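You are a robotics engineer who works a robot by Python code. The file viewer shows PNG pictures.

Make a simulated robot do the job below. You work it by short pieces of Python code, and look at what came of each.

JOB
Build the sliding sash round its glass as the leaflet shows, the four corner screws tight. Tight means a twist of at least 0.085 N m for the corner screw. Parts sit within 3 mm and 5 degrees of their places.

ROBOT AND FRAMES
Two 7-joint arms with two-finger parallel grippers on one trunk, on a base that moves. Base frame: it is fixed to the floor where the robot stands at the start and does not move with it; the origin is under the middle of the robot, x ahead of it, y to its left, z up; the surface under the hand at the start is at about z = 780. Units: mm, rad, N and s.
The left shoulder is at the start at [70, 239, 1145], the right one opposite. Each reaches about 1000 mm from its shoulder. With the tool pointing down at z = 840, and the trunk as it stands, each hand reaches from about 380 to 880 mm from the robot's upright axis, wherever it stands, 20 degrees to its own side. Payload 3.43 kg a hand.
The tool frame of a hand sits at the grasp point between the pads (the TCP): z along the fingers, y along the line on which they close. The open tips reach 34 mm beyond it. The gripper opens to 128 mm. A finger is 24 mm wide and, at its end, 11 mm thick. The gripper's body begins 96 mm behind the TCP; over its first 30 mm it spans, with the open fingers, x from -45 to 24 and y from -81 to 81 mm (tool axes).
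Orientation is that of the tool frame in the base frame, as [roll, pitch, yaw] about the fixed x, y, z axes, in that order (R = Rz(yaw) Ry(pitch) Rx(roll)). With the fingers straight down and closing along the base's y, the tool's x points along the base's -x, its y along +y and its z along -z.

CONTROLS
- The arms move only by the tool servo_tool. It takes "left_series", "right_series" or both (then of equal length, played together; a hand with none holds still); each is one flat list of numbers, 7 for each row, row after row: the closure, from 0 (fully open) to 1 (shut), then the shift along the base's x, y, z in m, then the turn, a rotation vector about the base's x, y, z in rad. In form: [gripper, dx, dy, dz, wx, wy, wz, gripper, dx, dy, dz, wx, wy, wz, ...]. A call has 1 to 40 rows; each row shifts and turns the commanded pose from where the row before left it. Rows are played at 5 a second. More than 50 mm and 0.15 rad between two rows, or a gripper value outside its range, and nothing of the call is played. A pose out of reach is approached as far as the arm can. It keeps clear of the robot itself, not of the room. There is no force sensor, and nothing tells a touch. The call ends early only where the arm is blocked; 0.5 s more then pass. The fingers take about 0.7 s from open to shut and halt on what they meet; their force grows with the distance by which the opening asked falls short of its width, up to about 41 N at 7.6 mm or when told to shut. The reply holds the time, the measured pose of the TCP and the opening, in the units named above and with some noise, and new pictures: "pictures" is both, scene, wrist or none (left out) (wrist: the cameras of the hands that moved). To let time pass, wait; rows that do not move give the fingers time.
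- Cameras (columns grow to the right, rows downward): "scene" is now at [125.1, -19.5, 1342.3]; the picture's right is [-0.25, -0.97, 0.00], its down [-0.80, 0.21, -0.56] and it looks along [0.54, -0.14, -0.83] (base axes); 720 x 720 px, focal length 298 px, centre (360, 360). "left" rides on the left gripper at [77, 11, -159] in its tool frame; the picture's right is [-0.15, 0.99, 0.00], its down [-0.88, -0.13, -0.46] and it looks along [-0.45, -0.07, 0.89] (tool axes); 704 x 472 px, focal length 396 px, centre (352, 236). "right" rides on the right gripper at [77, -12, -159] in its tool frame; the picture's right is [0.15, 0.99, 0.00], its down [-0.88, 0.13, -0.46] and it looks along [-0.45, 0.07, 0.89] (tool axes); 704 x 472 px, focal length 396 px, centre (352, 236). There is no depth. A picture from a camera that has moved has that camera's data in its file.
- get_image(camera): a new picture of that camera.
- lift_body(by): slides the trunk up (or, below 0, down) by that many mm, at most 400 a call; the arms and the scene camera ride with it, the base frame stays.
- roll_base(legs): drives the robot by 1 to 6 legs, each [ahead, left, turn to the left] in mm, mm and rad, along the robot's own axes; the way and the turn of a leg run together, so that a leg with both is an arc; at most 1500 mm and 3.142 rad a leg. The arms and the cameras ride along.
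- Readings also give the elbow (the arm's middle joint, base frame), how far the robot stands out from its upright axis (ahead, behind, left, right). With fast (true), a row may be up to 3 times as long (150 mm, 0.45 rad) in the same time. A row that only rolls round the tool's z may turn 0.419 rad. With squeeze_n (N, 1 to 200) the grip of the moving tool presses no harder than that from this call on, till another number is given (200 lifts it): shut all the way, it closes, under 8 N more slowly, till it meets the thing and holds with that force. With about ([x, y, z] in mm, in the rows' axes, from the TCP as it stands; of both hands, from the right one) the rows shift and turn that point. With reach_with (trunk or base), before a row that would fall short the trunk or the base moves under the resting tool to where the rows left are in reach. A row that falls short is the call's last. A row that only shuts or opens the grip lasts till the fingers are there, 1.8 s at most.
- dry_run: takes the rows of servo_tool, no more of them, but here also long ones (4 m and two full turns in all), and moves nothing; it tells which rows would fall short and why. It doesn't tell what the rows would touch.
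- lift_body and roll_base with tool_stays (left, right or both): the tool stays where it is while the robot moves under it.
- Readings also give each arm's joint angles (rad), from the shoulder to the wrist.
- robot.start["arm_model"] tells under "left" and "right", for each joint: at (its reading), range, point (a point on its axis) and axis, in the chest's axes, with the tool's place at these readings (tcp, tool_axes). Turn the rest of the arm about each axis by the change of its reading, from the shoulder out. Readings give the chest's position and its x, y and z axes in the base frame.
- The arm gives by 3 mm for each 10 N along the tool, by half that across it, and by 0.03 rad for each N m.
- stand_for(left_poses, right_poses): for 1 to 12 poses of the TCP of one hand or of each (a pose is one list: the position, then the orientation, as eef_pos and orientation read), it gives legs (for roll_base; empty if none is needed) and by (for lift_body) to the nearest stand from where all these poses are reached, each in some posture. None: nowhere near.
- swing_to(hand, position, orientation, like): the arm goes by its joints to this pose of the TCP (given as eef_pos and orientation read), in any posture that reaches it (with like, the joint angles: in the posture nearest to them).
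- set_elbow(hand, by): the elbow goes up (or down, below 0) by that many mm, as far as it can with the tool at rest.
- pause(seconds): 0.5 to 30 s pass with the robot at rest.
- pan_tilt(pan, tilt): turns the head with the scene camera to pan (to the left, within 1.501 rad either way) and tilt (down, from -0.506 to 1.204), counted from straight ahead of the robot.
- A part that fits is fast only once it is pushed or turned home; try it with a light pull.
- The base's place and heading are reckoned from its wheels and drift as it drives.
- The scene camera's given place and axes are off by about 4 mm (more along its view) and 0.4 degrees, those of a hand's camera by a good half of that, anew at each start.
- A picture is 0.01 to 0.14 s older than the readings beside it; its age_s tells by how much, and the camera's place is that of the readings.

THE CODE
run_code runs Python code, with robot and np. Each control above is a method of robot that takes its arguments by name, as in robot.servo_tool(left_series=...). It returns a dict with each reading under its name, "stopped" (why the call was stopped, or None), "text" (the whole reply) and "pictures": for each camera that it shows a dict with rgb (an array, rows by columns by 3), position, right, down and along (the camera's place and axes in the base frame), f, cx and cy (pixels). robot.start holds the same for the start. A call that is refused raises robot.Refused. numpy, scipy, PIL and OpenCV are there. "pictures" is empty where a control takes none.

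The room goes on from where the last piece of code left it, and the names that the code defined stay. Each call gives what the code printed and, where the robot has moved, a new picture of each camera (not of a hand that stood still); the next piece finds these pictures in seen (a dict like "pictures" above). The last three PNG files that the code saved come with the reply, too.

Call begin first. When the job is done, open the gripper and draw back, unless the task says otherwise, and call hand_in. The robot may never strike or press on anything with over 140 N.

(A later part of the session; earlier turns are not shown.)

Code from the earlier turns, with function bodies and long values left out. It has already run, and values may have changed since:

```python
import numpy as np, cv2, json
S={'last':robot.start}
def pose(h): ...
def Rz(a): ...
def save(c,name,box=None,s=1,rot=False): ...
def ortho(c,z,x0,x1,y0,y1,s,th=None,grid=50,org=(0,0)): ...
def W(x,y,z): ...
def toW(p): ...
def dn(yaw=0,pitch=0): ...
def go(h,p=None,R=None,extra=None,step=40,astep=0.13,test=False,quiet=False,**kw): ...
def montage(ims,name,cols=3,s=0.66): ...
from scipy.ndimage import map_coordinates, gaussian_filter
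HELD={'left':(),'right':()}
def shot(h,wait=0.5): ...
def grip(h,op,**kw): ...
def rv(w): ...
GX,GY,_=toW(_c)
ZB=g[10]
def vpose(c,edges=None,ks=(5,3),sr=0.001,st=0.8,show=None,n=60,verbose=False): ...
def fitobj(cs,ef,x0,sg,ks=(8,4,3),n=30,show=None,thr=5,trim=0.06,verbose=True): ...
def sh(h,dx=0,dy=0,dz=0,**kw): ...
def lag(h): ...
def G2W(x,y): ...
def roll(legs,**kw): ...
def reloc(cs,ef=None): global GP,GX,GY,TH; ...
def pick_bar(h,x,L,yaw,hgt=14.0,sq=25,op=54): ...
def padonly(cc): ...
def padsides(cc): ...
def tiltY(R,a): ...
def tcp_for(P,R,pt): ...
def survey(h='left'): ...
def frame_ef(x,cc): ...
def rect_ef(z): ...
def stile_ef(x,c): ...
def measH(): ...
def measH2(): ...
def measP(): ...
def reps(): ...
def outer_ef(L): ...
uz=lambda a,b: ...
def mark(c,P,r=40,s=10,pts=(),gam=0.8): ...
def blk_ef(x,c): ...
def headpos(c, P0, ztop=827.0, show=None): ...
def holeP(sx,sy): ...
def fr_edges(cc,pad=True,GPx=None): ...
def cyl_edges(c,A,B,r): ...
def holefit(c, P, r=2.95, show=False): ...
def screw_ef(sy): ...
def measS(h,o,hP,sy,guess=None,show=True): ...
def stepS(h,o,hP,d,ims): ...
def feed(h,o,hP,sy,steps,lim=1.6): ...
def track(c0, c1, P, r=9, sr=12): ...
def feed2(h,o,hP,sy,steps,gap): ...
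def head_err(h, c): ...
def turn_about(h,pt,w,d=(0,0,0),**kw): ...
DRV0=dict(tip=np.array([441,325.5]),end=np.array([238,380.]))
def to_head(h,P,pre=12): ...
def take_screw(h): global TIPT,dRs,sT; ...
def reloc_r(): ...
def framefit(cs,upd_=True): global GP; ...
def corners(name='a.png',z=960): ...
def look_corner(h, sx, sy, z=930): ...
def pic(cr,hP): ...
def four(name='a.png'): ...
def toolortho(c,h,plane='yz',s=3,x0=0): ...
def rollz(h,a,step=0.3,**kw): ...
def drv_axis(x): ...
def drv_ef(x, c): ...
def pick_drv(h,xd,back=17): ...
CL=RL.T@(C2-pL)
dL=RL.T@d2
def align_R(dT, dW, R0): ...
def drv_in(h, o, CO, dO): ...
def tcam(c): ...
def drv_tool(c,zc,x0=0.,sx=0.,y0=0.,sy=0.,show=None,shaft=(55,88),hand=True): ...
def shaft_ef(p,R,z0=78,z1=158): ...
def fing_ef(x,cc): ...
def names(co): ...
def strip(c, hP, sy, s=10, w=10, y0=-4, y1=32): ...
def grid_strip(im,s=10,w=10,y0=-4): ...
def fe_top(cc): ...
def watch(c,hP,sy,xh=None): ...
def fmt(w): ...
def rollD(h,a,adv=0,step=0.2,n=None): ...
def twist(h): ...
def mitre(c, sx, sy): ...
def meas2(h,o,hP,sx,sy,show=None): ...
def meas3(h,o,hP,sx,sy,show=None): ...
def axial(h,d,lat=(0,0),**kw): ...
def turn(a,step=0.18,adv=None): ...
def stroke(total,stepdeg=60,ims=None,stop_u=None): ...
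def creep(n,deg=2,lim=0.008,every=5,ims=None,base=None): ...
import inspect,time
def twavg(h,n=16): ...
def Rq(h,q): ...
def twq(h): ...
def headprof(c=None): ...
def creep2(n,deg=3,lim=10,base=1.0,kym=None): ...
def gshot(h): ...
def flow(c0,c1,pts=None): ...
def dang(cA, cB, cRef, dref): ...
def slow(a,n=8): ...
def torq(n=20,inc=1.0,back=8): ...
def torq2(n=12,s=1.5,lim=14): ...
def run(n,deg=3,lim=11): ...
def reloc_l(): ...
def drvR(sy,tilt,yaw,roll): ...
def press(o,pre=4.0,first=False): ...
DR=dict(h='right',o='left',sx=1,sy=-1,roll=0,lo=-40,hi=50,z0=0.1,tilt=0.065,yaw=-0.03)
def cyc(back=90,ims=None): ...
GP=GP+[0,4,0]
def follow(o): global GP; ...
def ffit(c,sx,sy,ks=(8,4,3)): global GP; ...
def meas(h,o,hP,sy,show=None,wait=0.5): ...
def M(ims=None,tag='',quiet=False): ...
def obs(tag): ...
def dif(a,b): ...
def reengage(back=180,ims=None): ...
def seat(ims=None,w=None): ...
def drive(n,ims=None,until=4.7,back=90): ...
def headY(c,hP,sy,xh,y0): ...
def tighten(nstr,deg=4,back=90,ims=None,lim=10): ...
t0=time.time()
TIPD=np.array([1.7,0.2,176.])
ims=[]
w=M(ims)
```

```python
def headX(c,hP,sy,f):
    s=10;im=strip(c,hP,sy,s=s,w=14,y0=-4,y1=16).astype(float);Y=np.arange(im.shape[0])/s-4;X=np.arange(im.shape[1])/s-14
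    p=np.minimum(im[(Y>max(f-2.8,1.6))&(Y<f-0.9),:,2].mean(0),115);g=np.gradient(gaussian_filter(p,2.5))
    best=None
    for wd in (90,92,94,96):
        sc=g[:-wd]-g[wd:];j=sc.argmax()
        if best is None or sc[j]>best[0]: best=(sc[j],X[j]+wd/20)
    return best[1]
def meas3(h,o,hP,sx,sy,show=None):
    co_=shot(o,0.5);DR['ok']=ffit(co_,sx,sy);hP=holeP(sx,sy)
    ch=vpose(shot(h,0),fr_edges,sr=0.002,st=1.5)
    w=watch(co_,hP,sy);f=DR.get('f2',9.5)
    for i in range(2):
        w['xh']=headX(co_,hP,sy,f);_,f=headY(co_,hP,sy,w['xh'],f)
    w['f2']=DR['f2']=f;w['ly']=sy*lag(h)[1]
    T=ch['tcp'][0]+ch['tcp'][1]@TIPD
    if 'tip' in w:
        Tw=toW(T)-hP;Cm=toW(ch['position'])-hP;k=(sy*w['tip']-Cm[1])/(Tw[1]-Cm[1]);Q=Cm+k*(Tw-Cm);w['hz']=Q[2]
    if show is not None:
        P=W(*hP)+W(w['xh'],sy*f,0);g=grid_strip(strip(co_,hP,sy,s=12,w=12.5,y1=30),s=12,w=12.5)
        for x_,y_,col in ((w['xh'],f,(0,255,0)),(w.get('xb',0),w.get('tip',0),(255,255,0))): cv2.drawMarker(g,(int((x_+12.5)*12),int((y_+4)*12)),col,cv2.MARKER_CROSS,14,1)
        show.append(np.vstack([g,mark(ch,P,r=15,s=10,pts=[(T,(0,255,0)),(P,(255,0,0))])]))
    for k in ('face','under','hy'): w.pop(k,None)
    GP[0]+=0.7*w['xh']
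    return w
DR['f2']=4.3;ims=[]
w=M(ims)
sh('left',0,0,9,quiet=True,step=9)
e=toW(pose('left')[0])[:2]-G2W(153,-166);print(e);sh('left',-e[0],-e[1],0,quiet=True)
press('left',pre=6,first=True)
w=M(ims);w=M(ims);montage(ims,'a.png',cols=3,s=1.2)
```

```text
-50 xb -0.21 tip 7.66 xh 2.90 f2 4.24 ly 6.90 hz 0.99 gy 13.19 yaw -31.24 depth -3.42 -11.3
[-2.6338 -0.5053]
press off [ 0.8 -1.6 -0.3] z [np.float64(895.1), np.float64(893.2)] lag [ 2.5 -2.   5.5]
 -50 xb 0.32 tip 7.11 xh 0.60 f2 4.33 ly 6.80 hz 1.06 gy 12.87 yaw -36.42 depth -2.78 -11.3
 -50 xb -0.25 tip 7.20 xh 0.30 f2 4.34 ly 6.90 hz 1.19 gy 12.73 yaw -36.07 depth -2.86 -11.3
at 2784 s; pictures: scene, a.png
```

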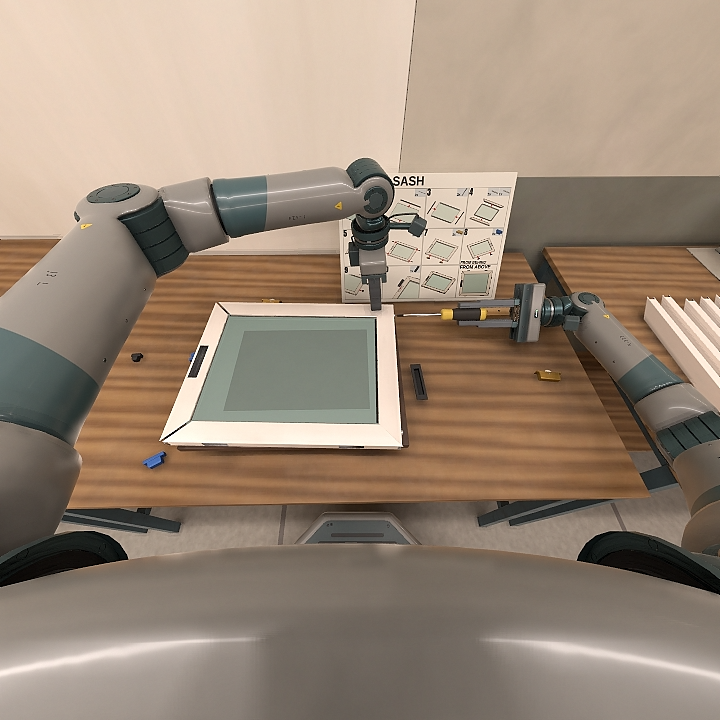

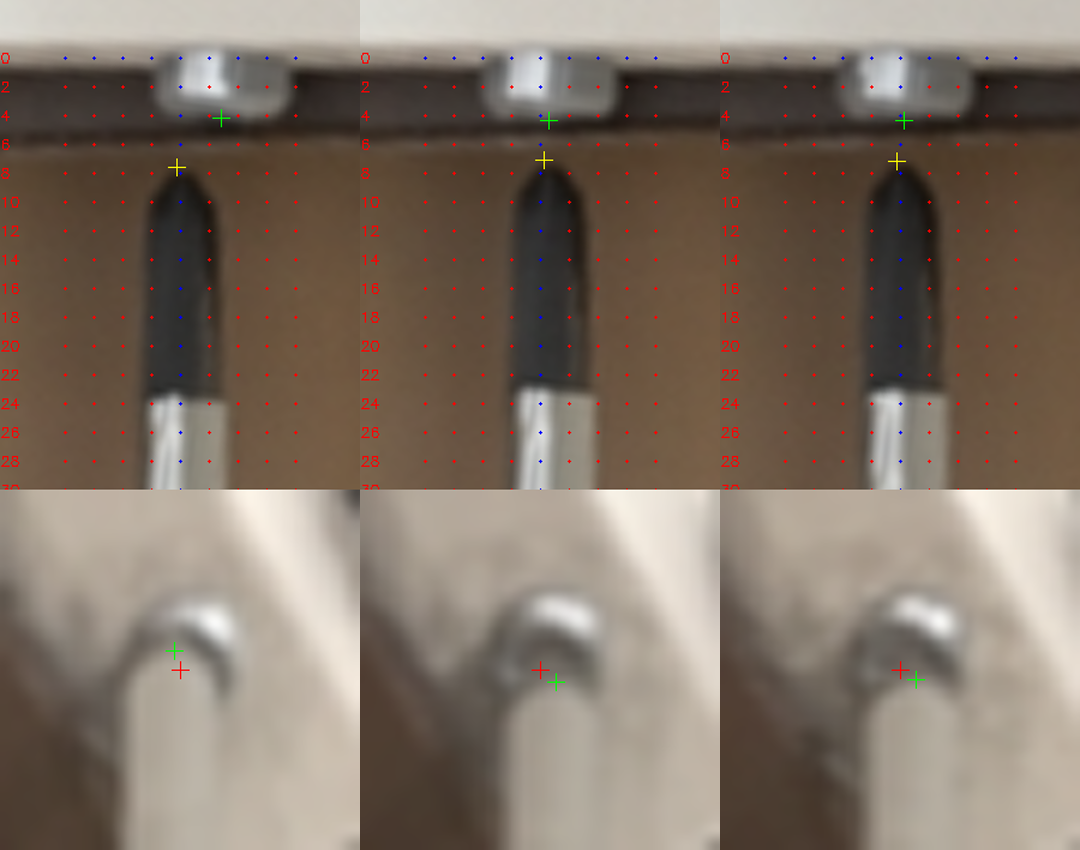

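```python
TIPD=np.array([1.3,0.1,176.]);DR['z0']=0.0
t0=time.time();ims=[];w=seat(ims);DR['ref']=-15;st=tighten(4,deg=5,ims=ims);print(time.time()-t0);montage(ims,'a.png',cols=5,s=1)
```

```text
in  -50 xb 0.08 tip 1.39 xh 0.60 f2 4.33 ly 7.90 hz -0.27 gy 13.73 yaw -33.46 depth 2.94 -11.0
 fix -50 xb -1.51 tip 1.37 xh -1.20 f2 4.25 ly 7.00 hz -0.02 gy 13.37 yaw -34.17 depth 2.88 -9.1
 fix -44 xb -0.90 tip 1.48 xh -0.50 f2 4.19 ly 6.50 hz -0.45 gy 14.21 yaw -35.92 depth 2.71 -12.4
 fix -44 xb -0.86 tip 1.45 xh -0.40 f2 4.07 ly 6.60 hz -0.07 gy 14.50 yaw -36.95 depth 2.62 -11.7
 fix -38 xb -0.05 tip 1.19 xh 0.10 f2 3.95 ly 6.40 hz -0.55 gy 14.81 yaw -36.40 depth 2.76 -12.6
Traceback (most recent call last):
  File "code249", line 2, in <module>
    t0=time.time();ims=[];w=seat(ims);DR['ref']=-15;st=tighten(4,deg=5,ims=ims);print(time.time()-t0);montage(ims,'a.png',cols=5,s=1)
                            ~~~~^^^^^
  File "code242", line 20, in seat
    assert w['depth']>=3.1
           ^^^^^^^^^^^^^^^
AssertionError
at 2799 s; pictures: scene, right
```

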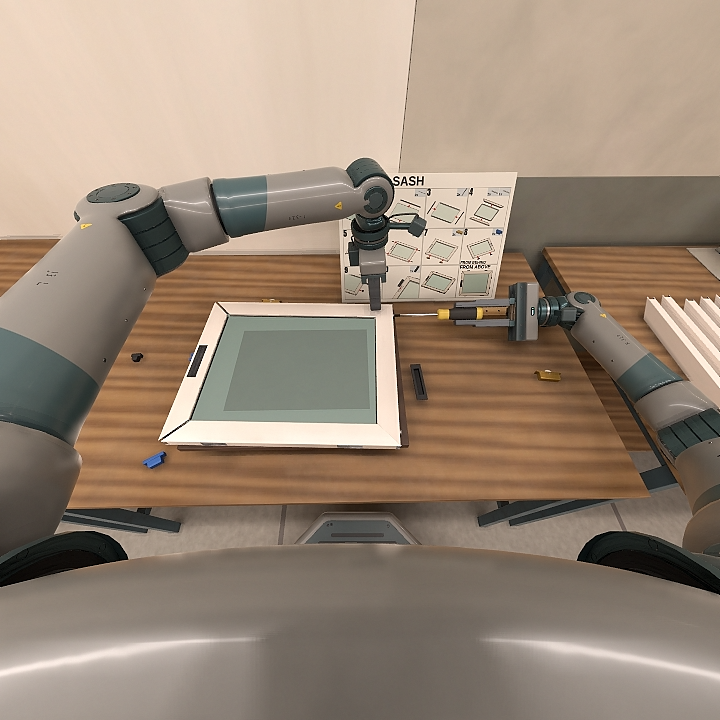

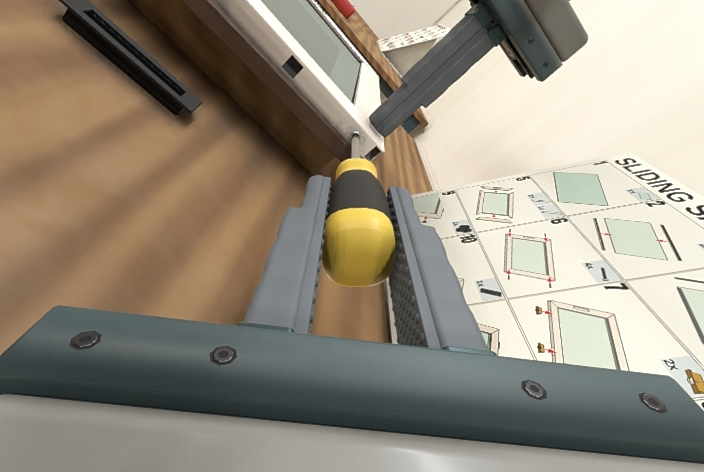

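```python
ims=[]
for i in range(10):
    turn(8,adv=0);w=M(ims)
    if w['depth']>3.3: break
montage(ims,'a.png',cols=5,s=1)
```

```text
-30 xb -0.34 tip 1.14 xh -0.50 f2 3.94 ly 6.50 hz -0.86 gy 14.56 yaw -35.11 depth 2.80 -8.2
 -22 xb -0.03 tip 1.18 xh -0.10 f2 3.85 ly 6.40 hz -1.09 gy 14.81 yaw -36.03 depth 2.67 -15.3
 -14 xb -0.05 tip 1.08 xh -0.20 f2 3.93 ly 6.60 hz -1.38 gy 14.62 yaw -35.83 depth 2.85 -11.9
 -6 xb 0.05 tip 1.52 xh 0.10 f2 3.89 ly 6.90 hz -1.69 gy 14.82 yaw -37.01 depth 2.37 -11.5
 2 xb -0.21 tip 1.89 xh 0.00 f2 3.89 ly 7.00 hz -1.78 gy 14.93 yaw -36.72 depth 2.00 -15.2
 10 xb -0.57 tip 1.98 xh -0.10 f2 3.95 ly 7.10 hz -1.93 gy 14.99 yaw -36.98 depth 1.97 -11.8
 18 xb -0.68 tip 1.94 xh 0.00 f2 3.87 ly 7.50 hz -1.46 gy 15.09 yaw -37.64 depth 1.93 -12.0
 26 xb -0.50 tip 1.85 xh 0.10 f2 3.84 ly 7.40 hz -1.35 gy 15.11 yaw -37.91 depth 1.99 -20.7
 34 xb -0.95 tip 1.90 xh -0.20 f2 3.89 ly 7.60 hz -2.06 gy 15.16 yaw -38.45 depth 1.99 -12.8
 42 xb -0.38 tip 1.94 xh 0.10 f2 3.91 ly 7.80 hz -1.56 gy 15.27 yaw -38.57 depth 1.97 -17.6
at 2822 s; pictures: scene, right, a.png
```

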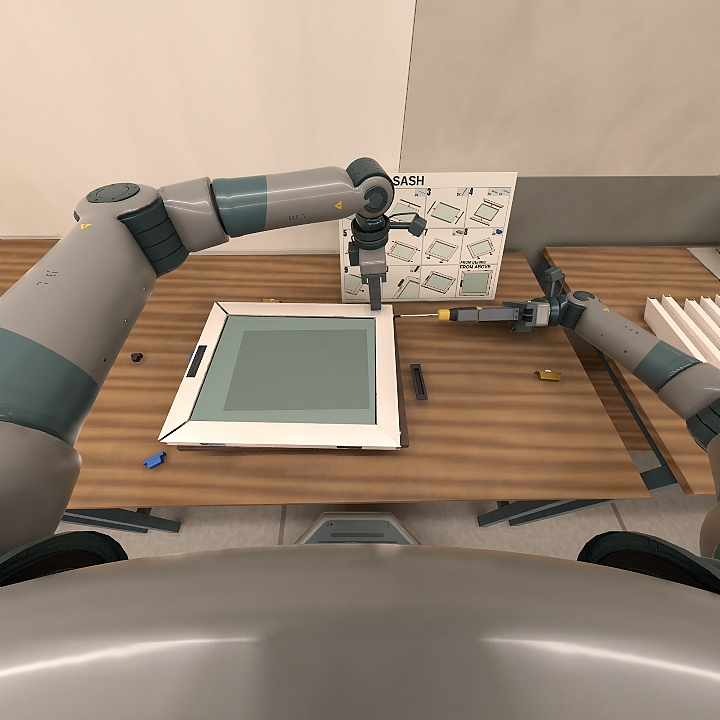

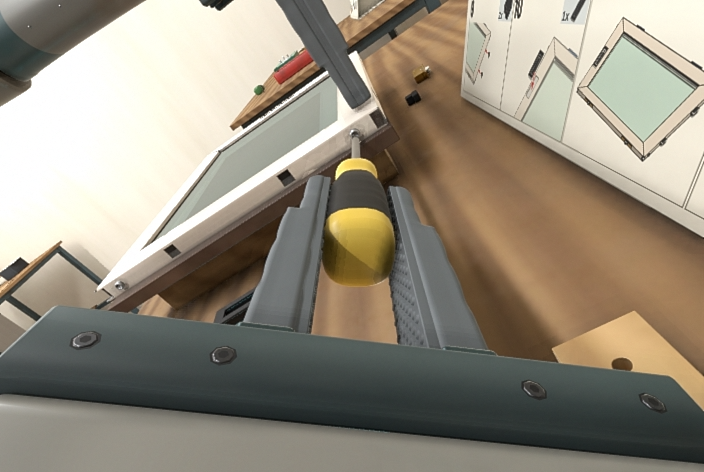

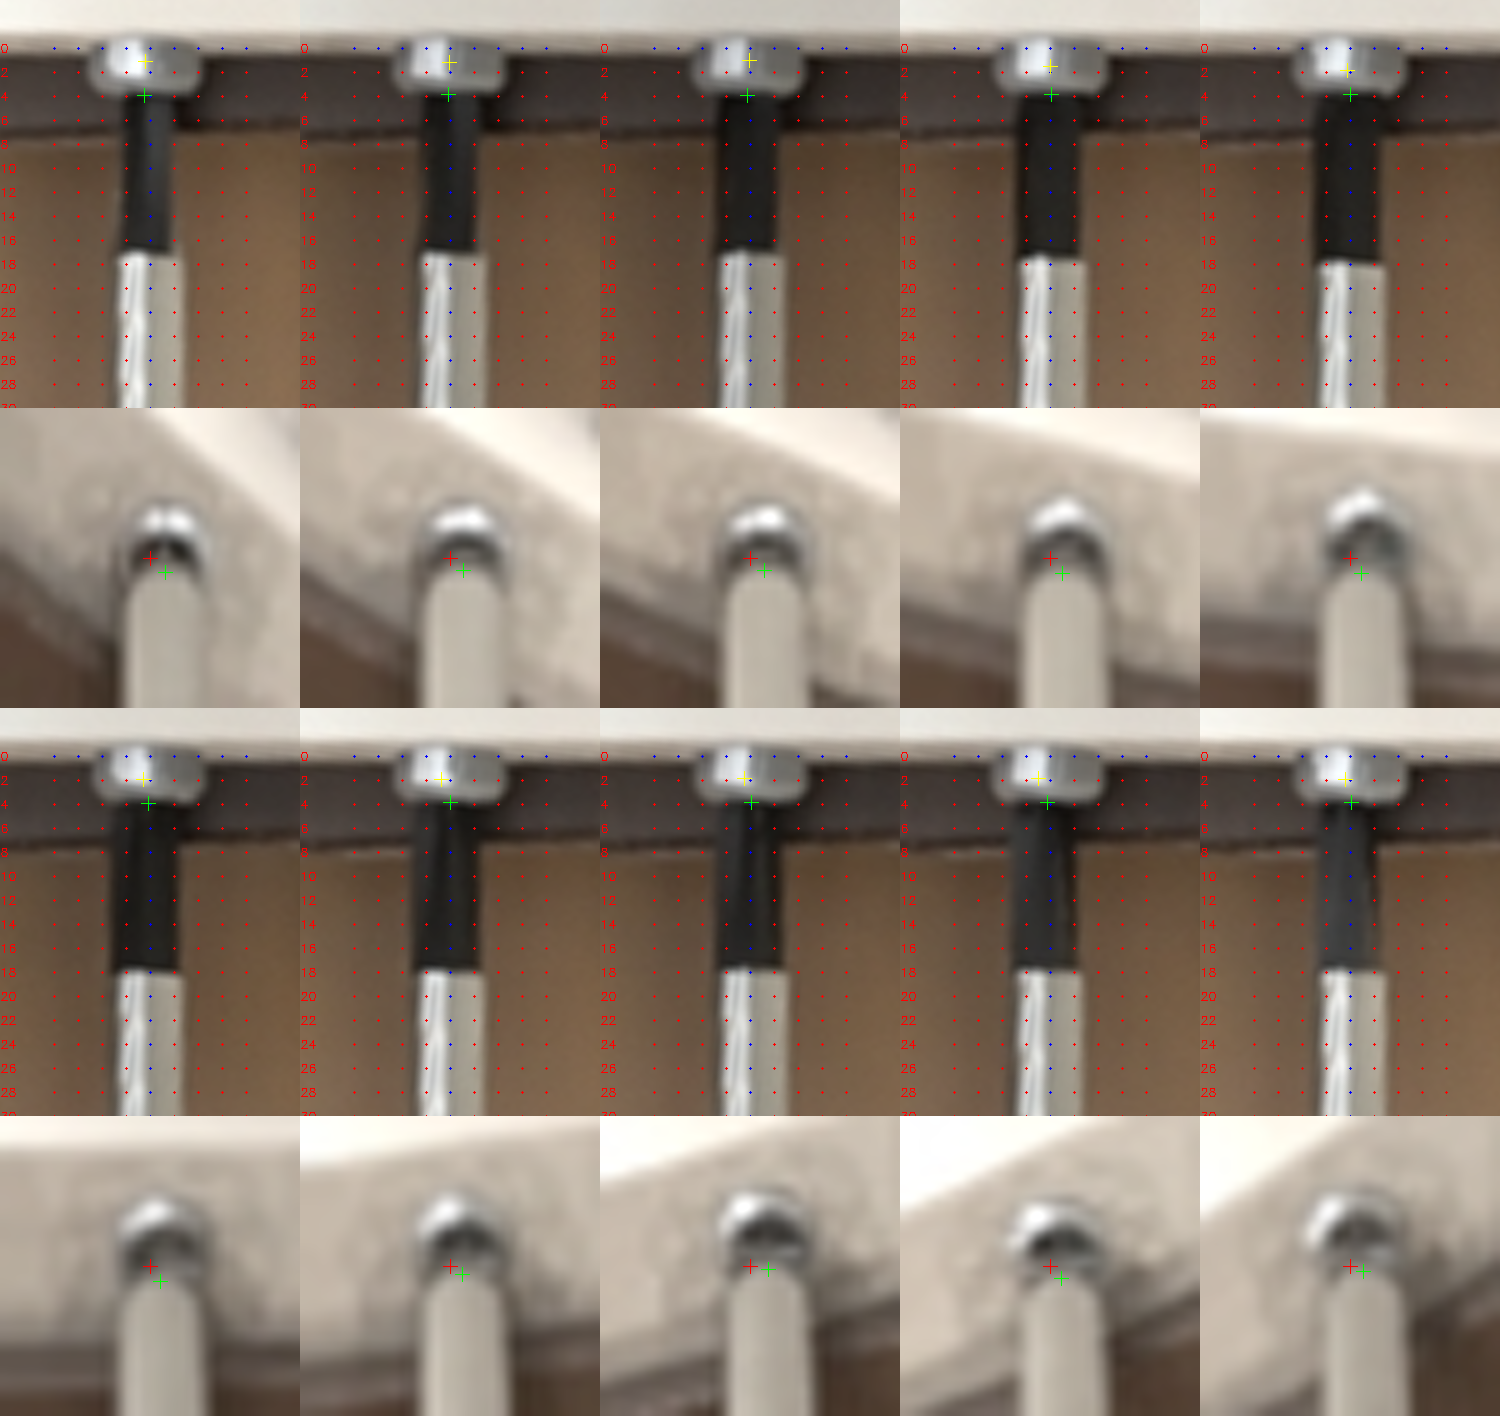

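```python
TIPD=np.array([0.9,0.1,176.]);PRE=1.8;DR['z0']=-0.1
def seat(ims=None,w=None):
    h=DR['h']
    if w is None: w=M(quiet=True)
    for i in range(3):
        ex,ez=w['xh']-w['xb'],DR['z0']+0.05*(3-w['depth'])-w['hz']
        assert abs(ex)<5.5 and abs(ez)<4,(ex,ez)
        if max(abs(ex),abs(ez))<0.9 and w['depth']>-3.5: break
        axial(h,max(-w['depth']-1.0,0.01),lat=(0.7*ex,0.7*ez));w=M(tag=' mid',quiet=True)
    axial(h,3.6-w['depth']+PRE,lat=(0.5*(w['xh']-w['xb']),0),step=2);w=M(ims,tag=' in ')
    for a in (0,-8,-8,24,8,8,8,8):
        if w['depth']>=3.25: break
        if a==0: axial(h,1.2)
        else: turn(a,adv=0)
        w=M(ims,tag=' fix')
    assert w['depth']>=3.25
    return w
ims=[];axial('right',-6,step=4);turn(-92,adv=0,step=0.3);w=M(ims)
try: w=seat(ims,w)
finally: montage(ims,'a.png',cols=5,s=1)
```

```text
-50 xb 0.11 tip 6.13 xh 1.40 f2 4.01 ly 7.70 hz -0.16 gy 14.08 yaw -37.56 depth -2.12 -12.7
 in  -50 xb 0.32 tip 1.16 xh 0.50 f2 3.94 ly 8.30 hz -0.59 gy 14.06 yaw -37.78 depth 2.78 -11.7
 fix -50 xb -0.36 tip 0.61 xh -0.10 f2 3.67 ly 8.20 hz -0.91 gy 15.98 yaw -38.39 depth 3.06 -12.7
 fix -58 xb -0.68 tip -0.36 xh -0.20 f2 3.55 ly 8.00 hz -0.95 gy 16.18 yaw -37.19 depth 3.91 -16.6
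at 2836 s; pictures: scene, right, a.png
```

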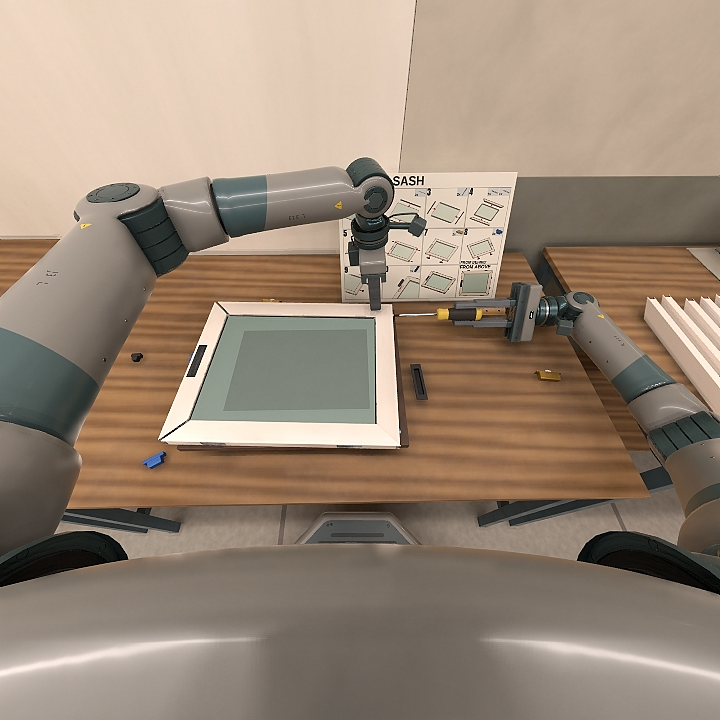

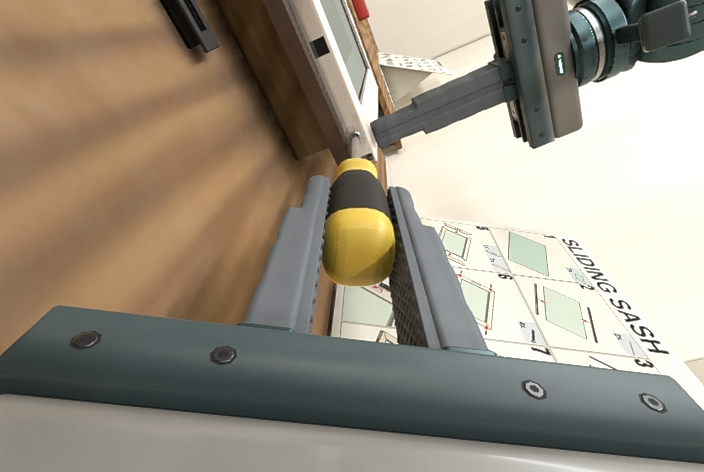

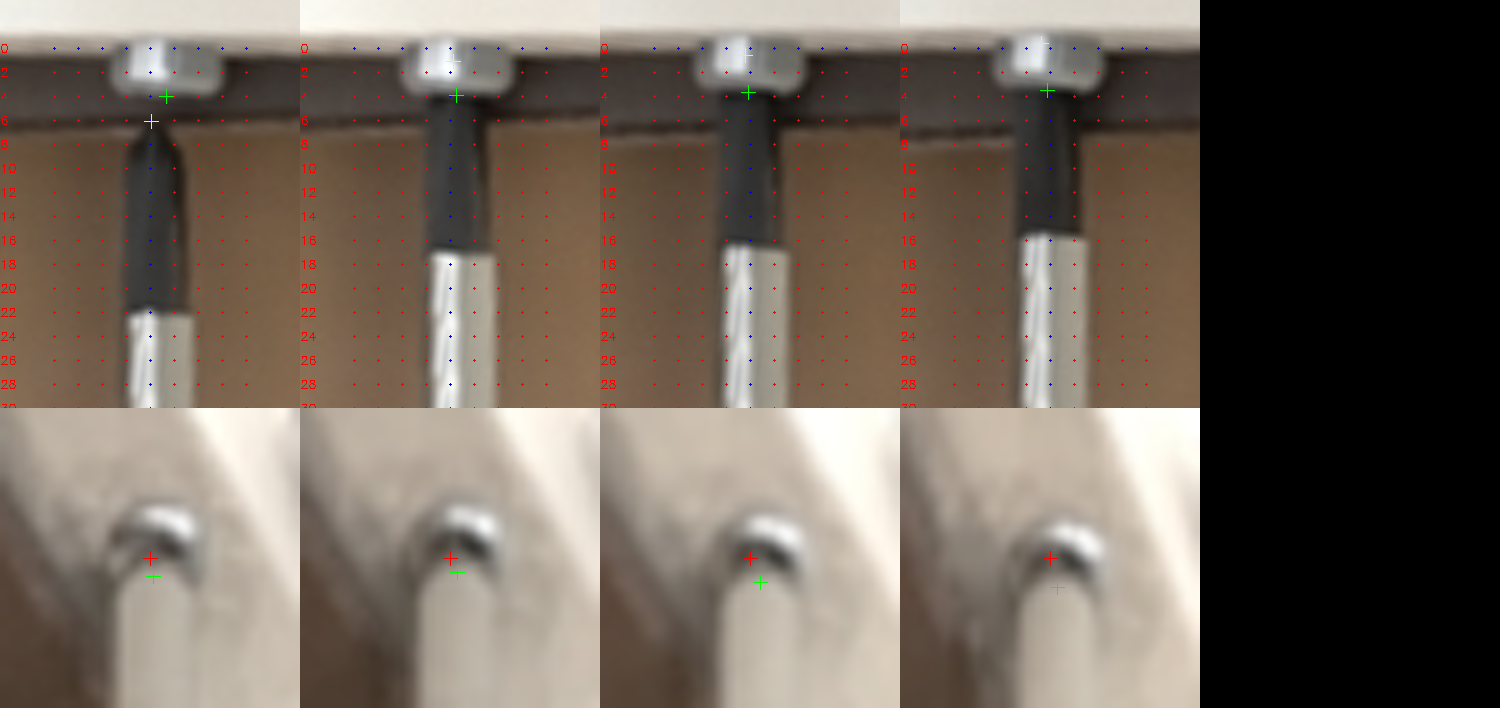

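```python
t0=time.time();ims=[];DR['ref']=-16;st=tighten(4,deg=5,back=98,ims=ims);print(time.time()-t0);montage(ims,'a.png',cols=4,s=1)
```

```text
1738 [-12, -13, -18, -13, -16, -13, -16, -12, -18, -15, -11, -17, -9, -11, -18, -15, -9, -10, -12, -16] 28.6
 end 40 xb -2.28 tip 0.52 xh -1.90 f2 4.13 ly 7.90 hz -1.59 gy 14.62 yaw -37.18 depth 3.61 -11.1
 in  -58 xb -2.24 tip 0.05 xh -1.80 f2 3.87 ly 9.30 hz -0.78 gy 18.80 yaw -53.45 depth 3.82 -12.3
    1753 [-16, -10, -31] 28.7
 end -43 xb -1.32 tip 0.14 xh -0.60 f2 4.00 ly 7.70 hz -1.14 gy 19.46 yaw -52.59 depth 3.86 -28.3
STALL?
144.39111280441284
at 2868 s; pictures: scene, right, a.png
```

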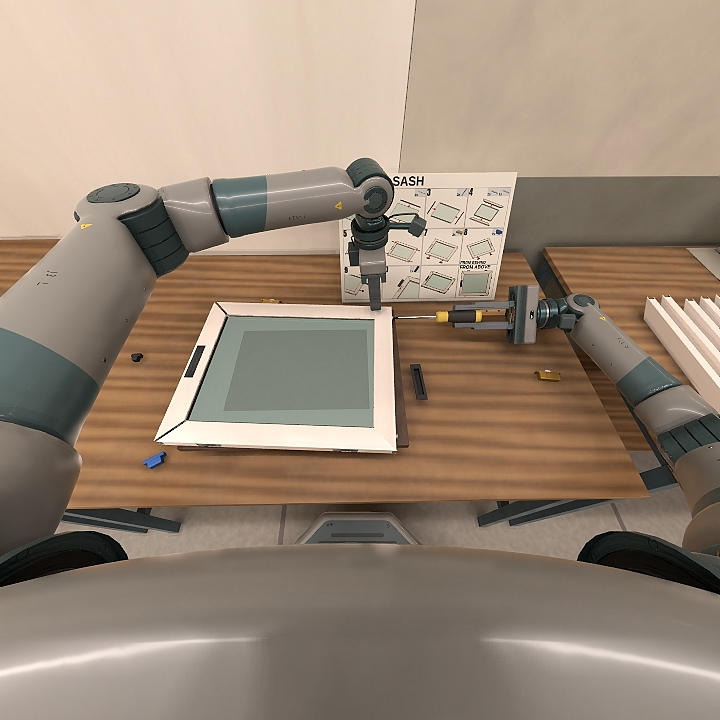

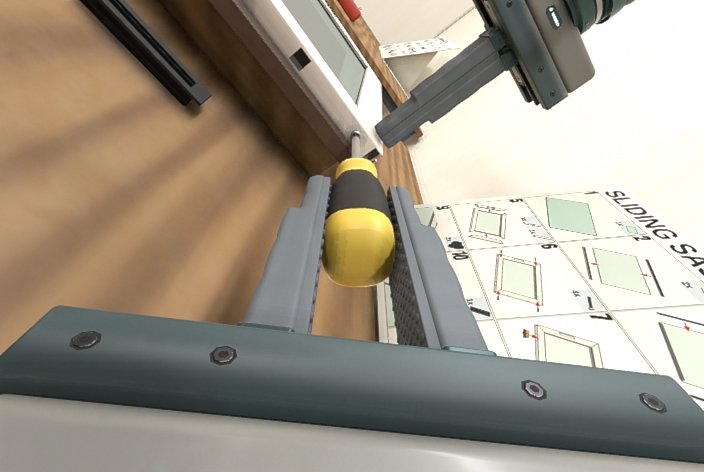

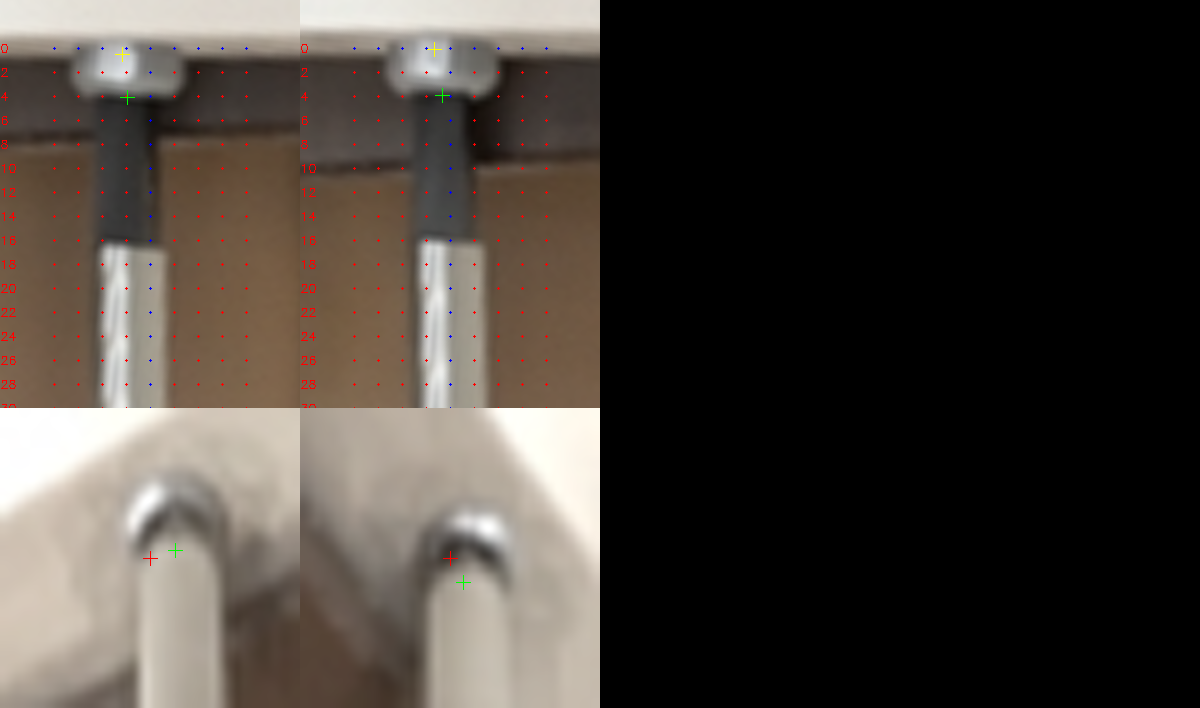

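```python
h='right';kym=[]
def confirm():
    h=DR['h'];out=[]
    for a in (-8,2,2,2,2,1,-6):
        turn(a,adv=0);out.append((DR['roll'],round(twist(h)[2]*1000),S['last'][h+'_opening']))
        kym.append(headprof(shot(DR['o'],0)))
    print(out)
confirm();w=M()
axial(h,-10,step=4);axial(h,-25,step=12)
save(np.vstack(kym),'a.png',s=2)
turn(-DR['roll'],adv=0,step=0.3);sh('right',-20,0,90,quiet=True)
```

```text
[(-51, -11, 28.7), (-49, -15, 28.7), (-47, -12, 28.7), (-45, -19, 28.7), (-43, -28, 28.7), (-42, -31, 28.7), (-48, -8, 28.7)]
 -48 xb -1.08 tip 0.17 xh -0.30 f2 3.91 ly 7.60 hz -0.96 gy 19.44 yaw -50.83 depth 3.74 -11.3
at 2883 s; pictures: scene, right, a.png
```

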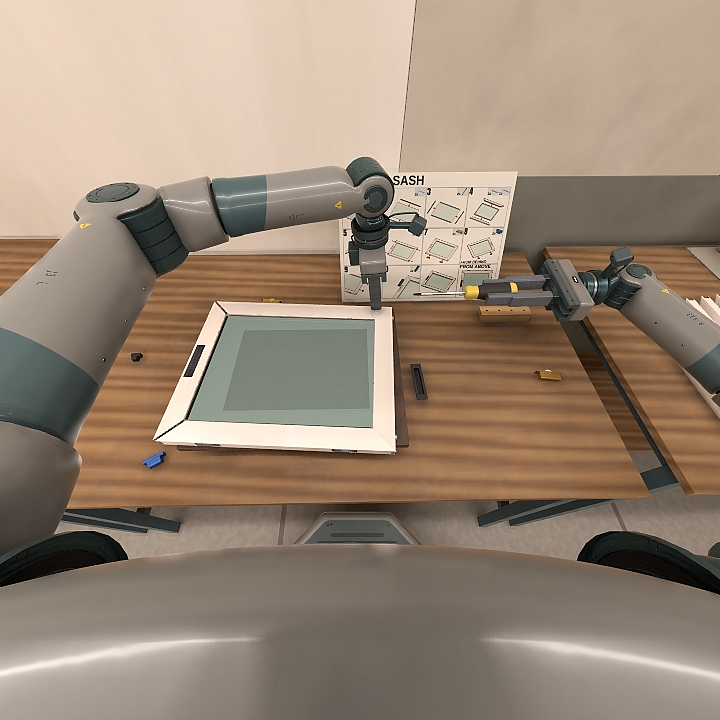

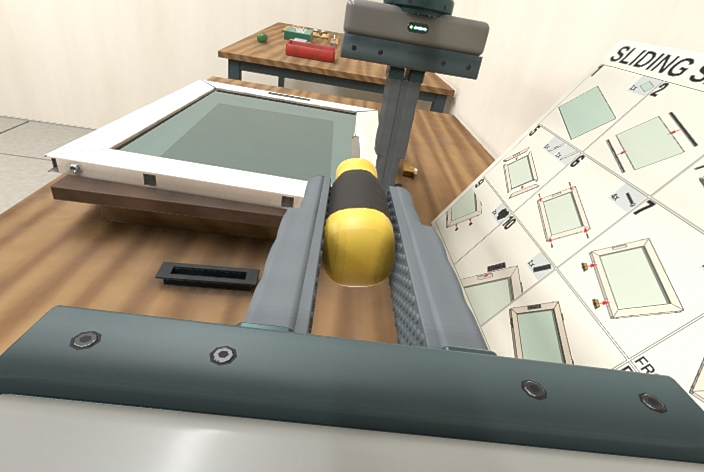

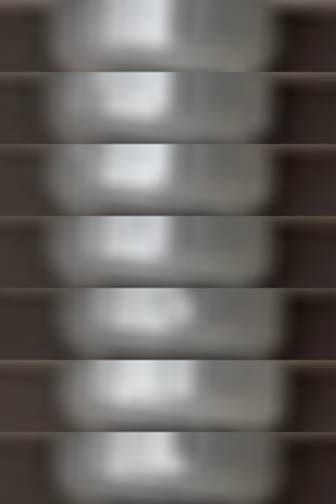

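```python
sh('left',0,0,40,quiet=True)
def cornerview(h,sx,sy,z=930,yaw=None):
    yaw=(np.pi/2 if h=='left' else -np.pi/2) if yaw is None else yaw
    side_=1 if yaw>0 else -1   # camera sits on the -side_ Y side
    P=G2W(145*sx,185*sy);go(h,W(P[0]+10*side_,P[1]+side_*45,z),dn(yaw,-0.15),extra=0,quiet=True);c=shot(h)
    return c,ortho(c,ZB+18,P[0]-40,P[0]+40,P[1]-40,P[1]+40,8,grid=10)
ims={};CC={}
for k in [(1,-1),(-1,-1),(-1,1),(1,1)]:
    CC[k],ims[k]=cornerview('left',*k)
montage([ims[k] for k in [(1,1),(1,-1),(-1,1),(-1,-1)]],'a.png',cols=2,s=1)
```

```text
extra 0 left hand would fall short: row 2, 3, 4, 5, 6, 7, 8, 9, 10 (row 2: joint 4 at its end (1 is at the shoulder); short by 38.0 mm and 0.0 rad; another posture of the arm reaches the last pose; with reach_with the robot looks for a place from which the rows are in reach)
Traceback (most recent call last):
  File "code254", line 9, in <module>
    CC[k],ims[k]=cornerview('left',*k)
                 ~~~~~~~~~~^^^^^^^^^^^
  File "code254", line 5, in cornerview
    P=G2W(145*sx,185*sy);go(h,W(P[0]+10*side_,P[1]+side_*45,z),dn(yaw,-0.15),extra=0,quiet=True);c=shot(h)
                         ~~^^^^^^^^^^^^^^^^^^^^^^^^^^^^^^^^^^^^^^^^^^^^^^^^^^^^^^^^^^^^^^^^^^^^^
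  File "code15", line 34, in go
    raise RuntimeError('not in reach')
RuntimeError: not in reach
at 2893 s; pictures: scene, left
```

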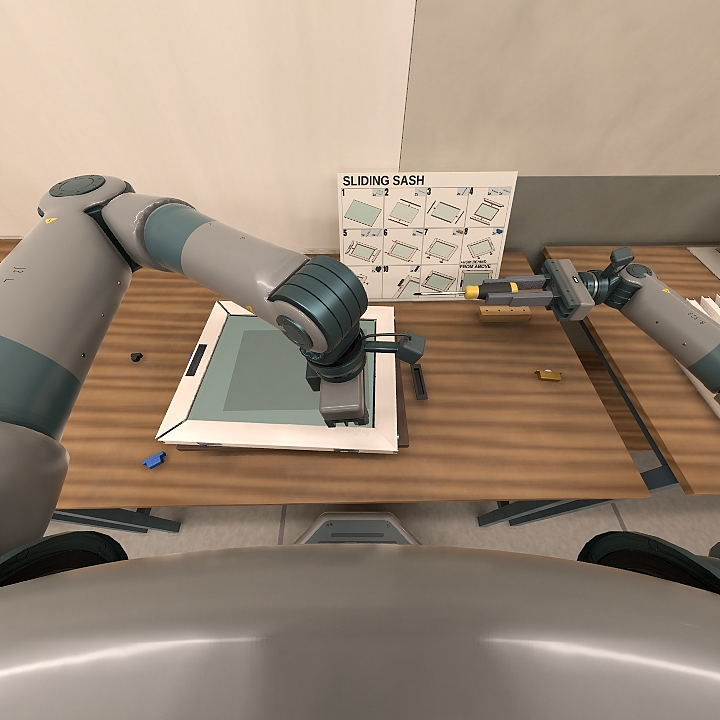

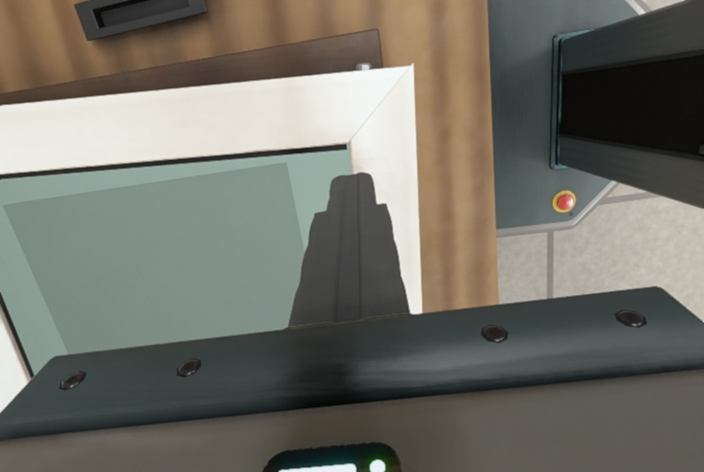

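```python
def cimg(c,P,r=30,s=12): return ortho(c,ZB+18,P[0]-r,P[0]+r,P[1]-r,P[1]+r,s,grid=10)
montage([cimg(CC[(1,-1)],G2W(150,-190)),cimg(CC[(-1,-1)],G2W(-150,-190))],'a.png',cols=2,s=1)
```

```text
at 2893 s; pictures: a.png
```

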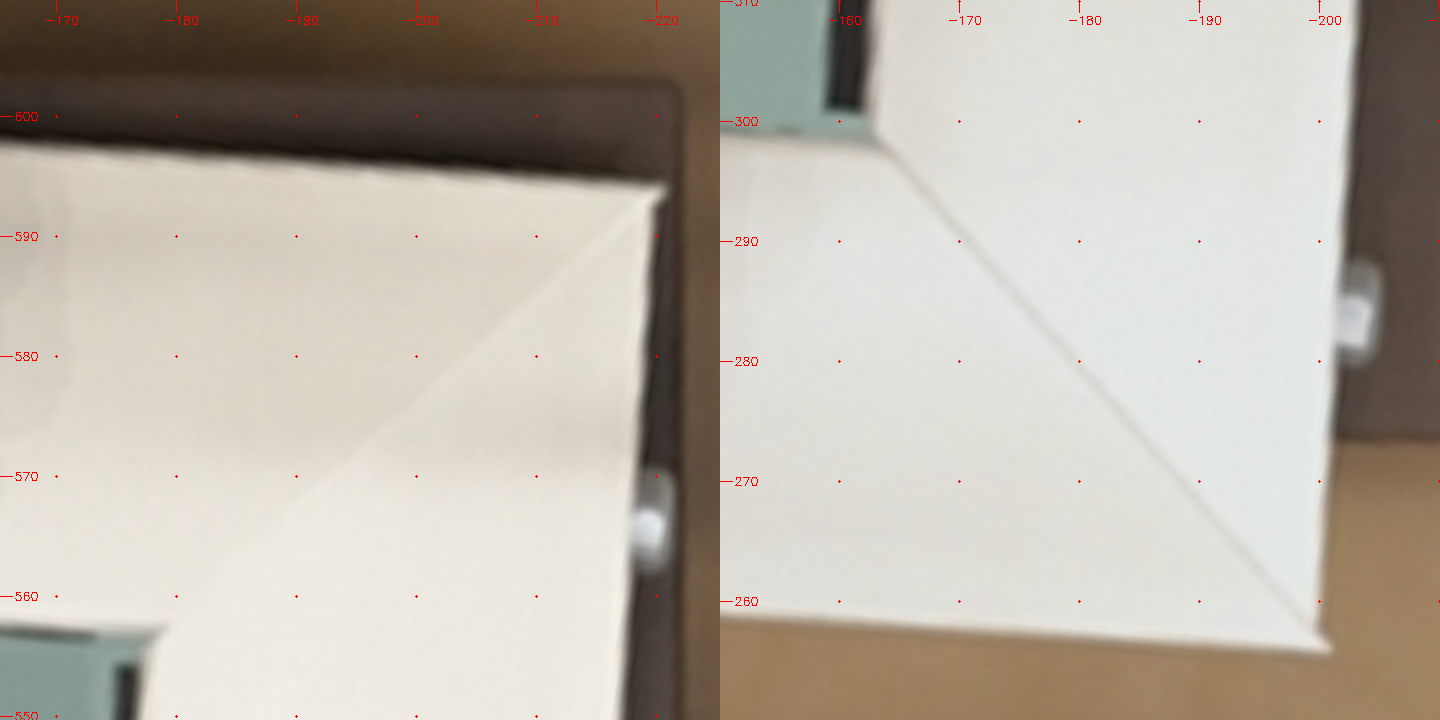

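```python
go('left',W(400,-60,1000),dn(np.pi/2),extra=0,quiet=True)
sh('right',-100,0,40,quiet=True)
r=roll([[0,230,0]])
print(toW(pose('left')[0]),toW(pose('right')[0]))
cs=[]
for (x_,y_,yw) in [(440,60,np.pi/2),(440,60,0.2),(440,60,np.pi)]:
    go('left',W(x_,y_,1000),dn(yw),extra=0,quiet=True);cs.append(shot('left'))
montage(cs,'a.png',cols=3,s=0.66)
```

```text
base [-26.1 107.9   0. ] -0.241
[ 405.1422  173.9988 1000.6   ] [ 449.7901 -188.7551  991.4   ]
at 2913 s; pictures: scene, right, left, a.png
```

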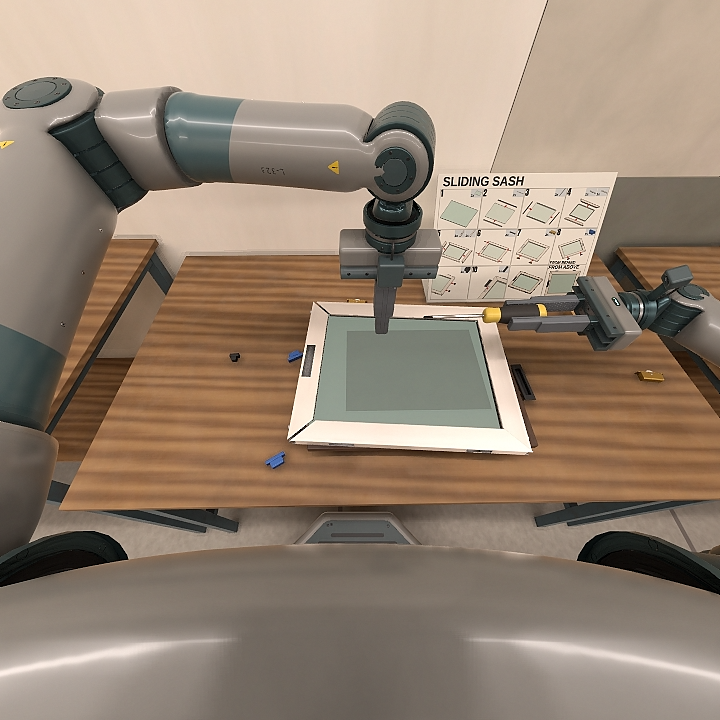

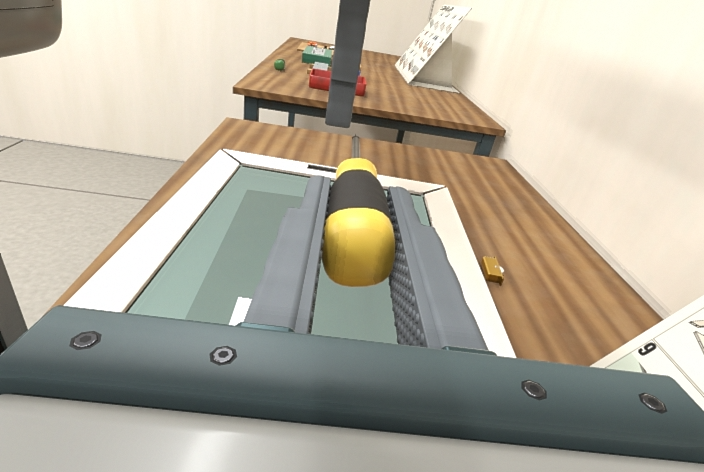

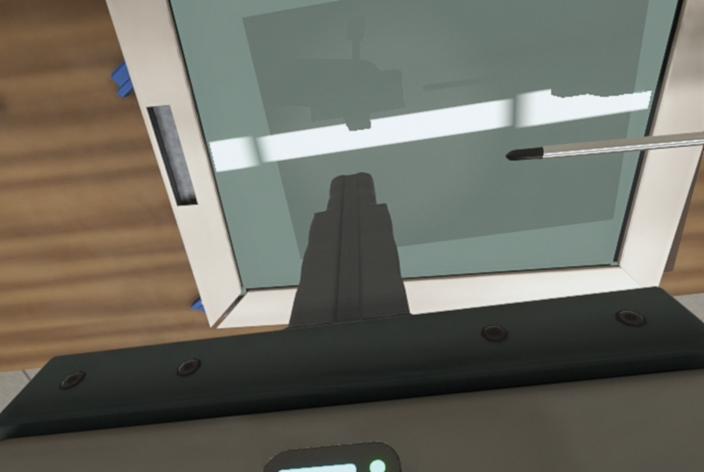

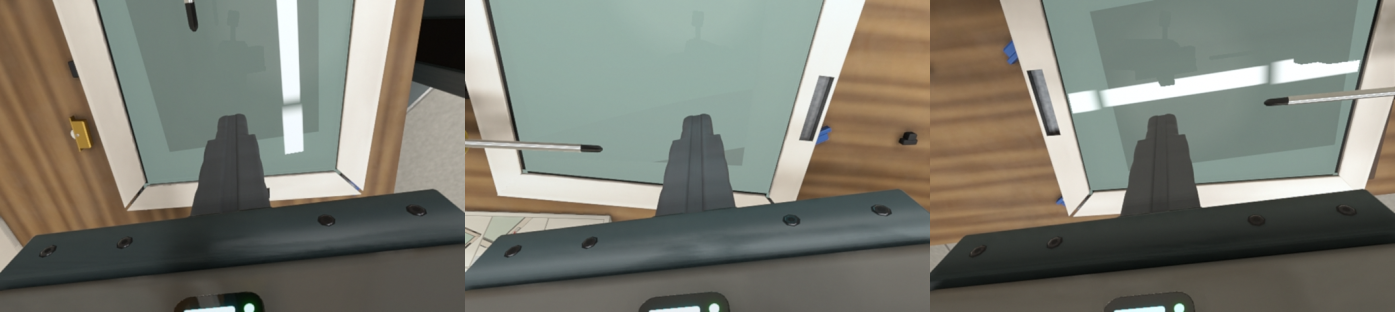

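```python
reloc([cs[0],cs[2]])
def framefit2(cs,ks=(14,7,4,3),skip=(2,6,10),padfit=False):
    global GP
    cv=[vpose(c,padonly) for c in cs] if padfit else cs
    x=fitobj(cv,lambda x,cc:[None if i in skip else e for i,e in enumerate(fr_edges(cc,pad=False,GPx=x))],GP,[8,8,.03],ks=ks,verbose=True)
    GP=x;print('rel jig',(x-[GX,GY,0]).round(4))
framefit2(cs)
print(DRV0,CL if 'CL' in globals() else None,dL if 'dL' in globals() else None,HELD)
go('left',W(420,200,1120),dn(np.pi/2),extra=0,quiet=True);grip('left',56,squeeze_n=200)
CR=np.array([0.4,0.15,71.5]);dR=(TIPD-CR)/np.linalg.norm(TIPD-CR)
RR=dn(-np.pi/2,0.068-np.pi/2)@Rz(np.pi/2)
go('right',tcp_for([400,60,1000],RR,CR),RR,extra=0)
CLt=np.array([-16.9,0,24.6]);RL=dn(np.pi/2)
pr,Rr=pose('right');Cw=pr+Rr@CR
go('left',Cw-RL@CLt+[0,0,70],RL,extra=0)
print(drv_in('left','right',CR,dR))
c=shot('left');pr,Rr=pose('right');Cw=pr+Rr@CR;dw=Rr@dR
save(mark(c,Cw,r=110,s=4,pts=[(Cw+dw*j,(0,255,0)) for j in (-100,-70,-30,0,60,104.5)]),'a.png')
```

```text
fit [439.8655 -13.8451   0.0058] +- [0.097 0.087 0.001] res 0.71 [(0, 1, 26), (0, 2, 14), (0, 3, 21), (1, 0, 30), (1, 1, 5), (1, 2, 30), (1, 3, 25)]
jig 439.7783484826405 -16.38040213066557 -0.22113332609625297
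fit [439.8621  -0.08    -0.0652] +- [0.112 0.198 0.001] res 0.48 [(0, 1, 19), (0, 3, 17), (1, 0, 12), (1, 1, 14), (2, 0, 9)]
rel jig [ 0.0837 16.3004 -0.0652]
{'tip': array([441. , 325.5]), 'end': array([238., 380.]), 'C': array([344.    , 352.8435, 795.7   ]), 'yaw': np.float64(-0.24382913256498345), 'rel': array([-93.7918, 369.0816])} [-16.8631  -0.0013  24.6   ] [-0.9979 -0.0007  0.0648] {'left': (), 'right': ()}
right W [ 399.   -11.6 1003.2] err [-0.6 -0.3 -1.8] [ 0.002 -0.001 -0.001] q [ 0.84  1.15 -1.16  2.23 -0.44  0.57  0.02] t 2923.6
left W [ 400.7   43.  1091.3] err [ 1.3  0.2 -1.6] [-0.    -0.001 -0.   ] q [ 1.84  0.15 -1.41  1.95 -1.25  1.65  0.28] t 2925.2
(array([-16.5748,   1.5263,  92.9785]), array([-0.9978, -0.0056,  0.0657]))
at 2926 s; pictures: scene, right, left, a.png
```

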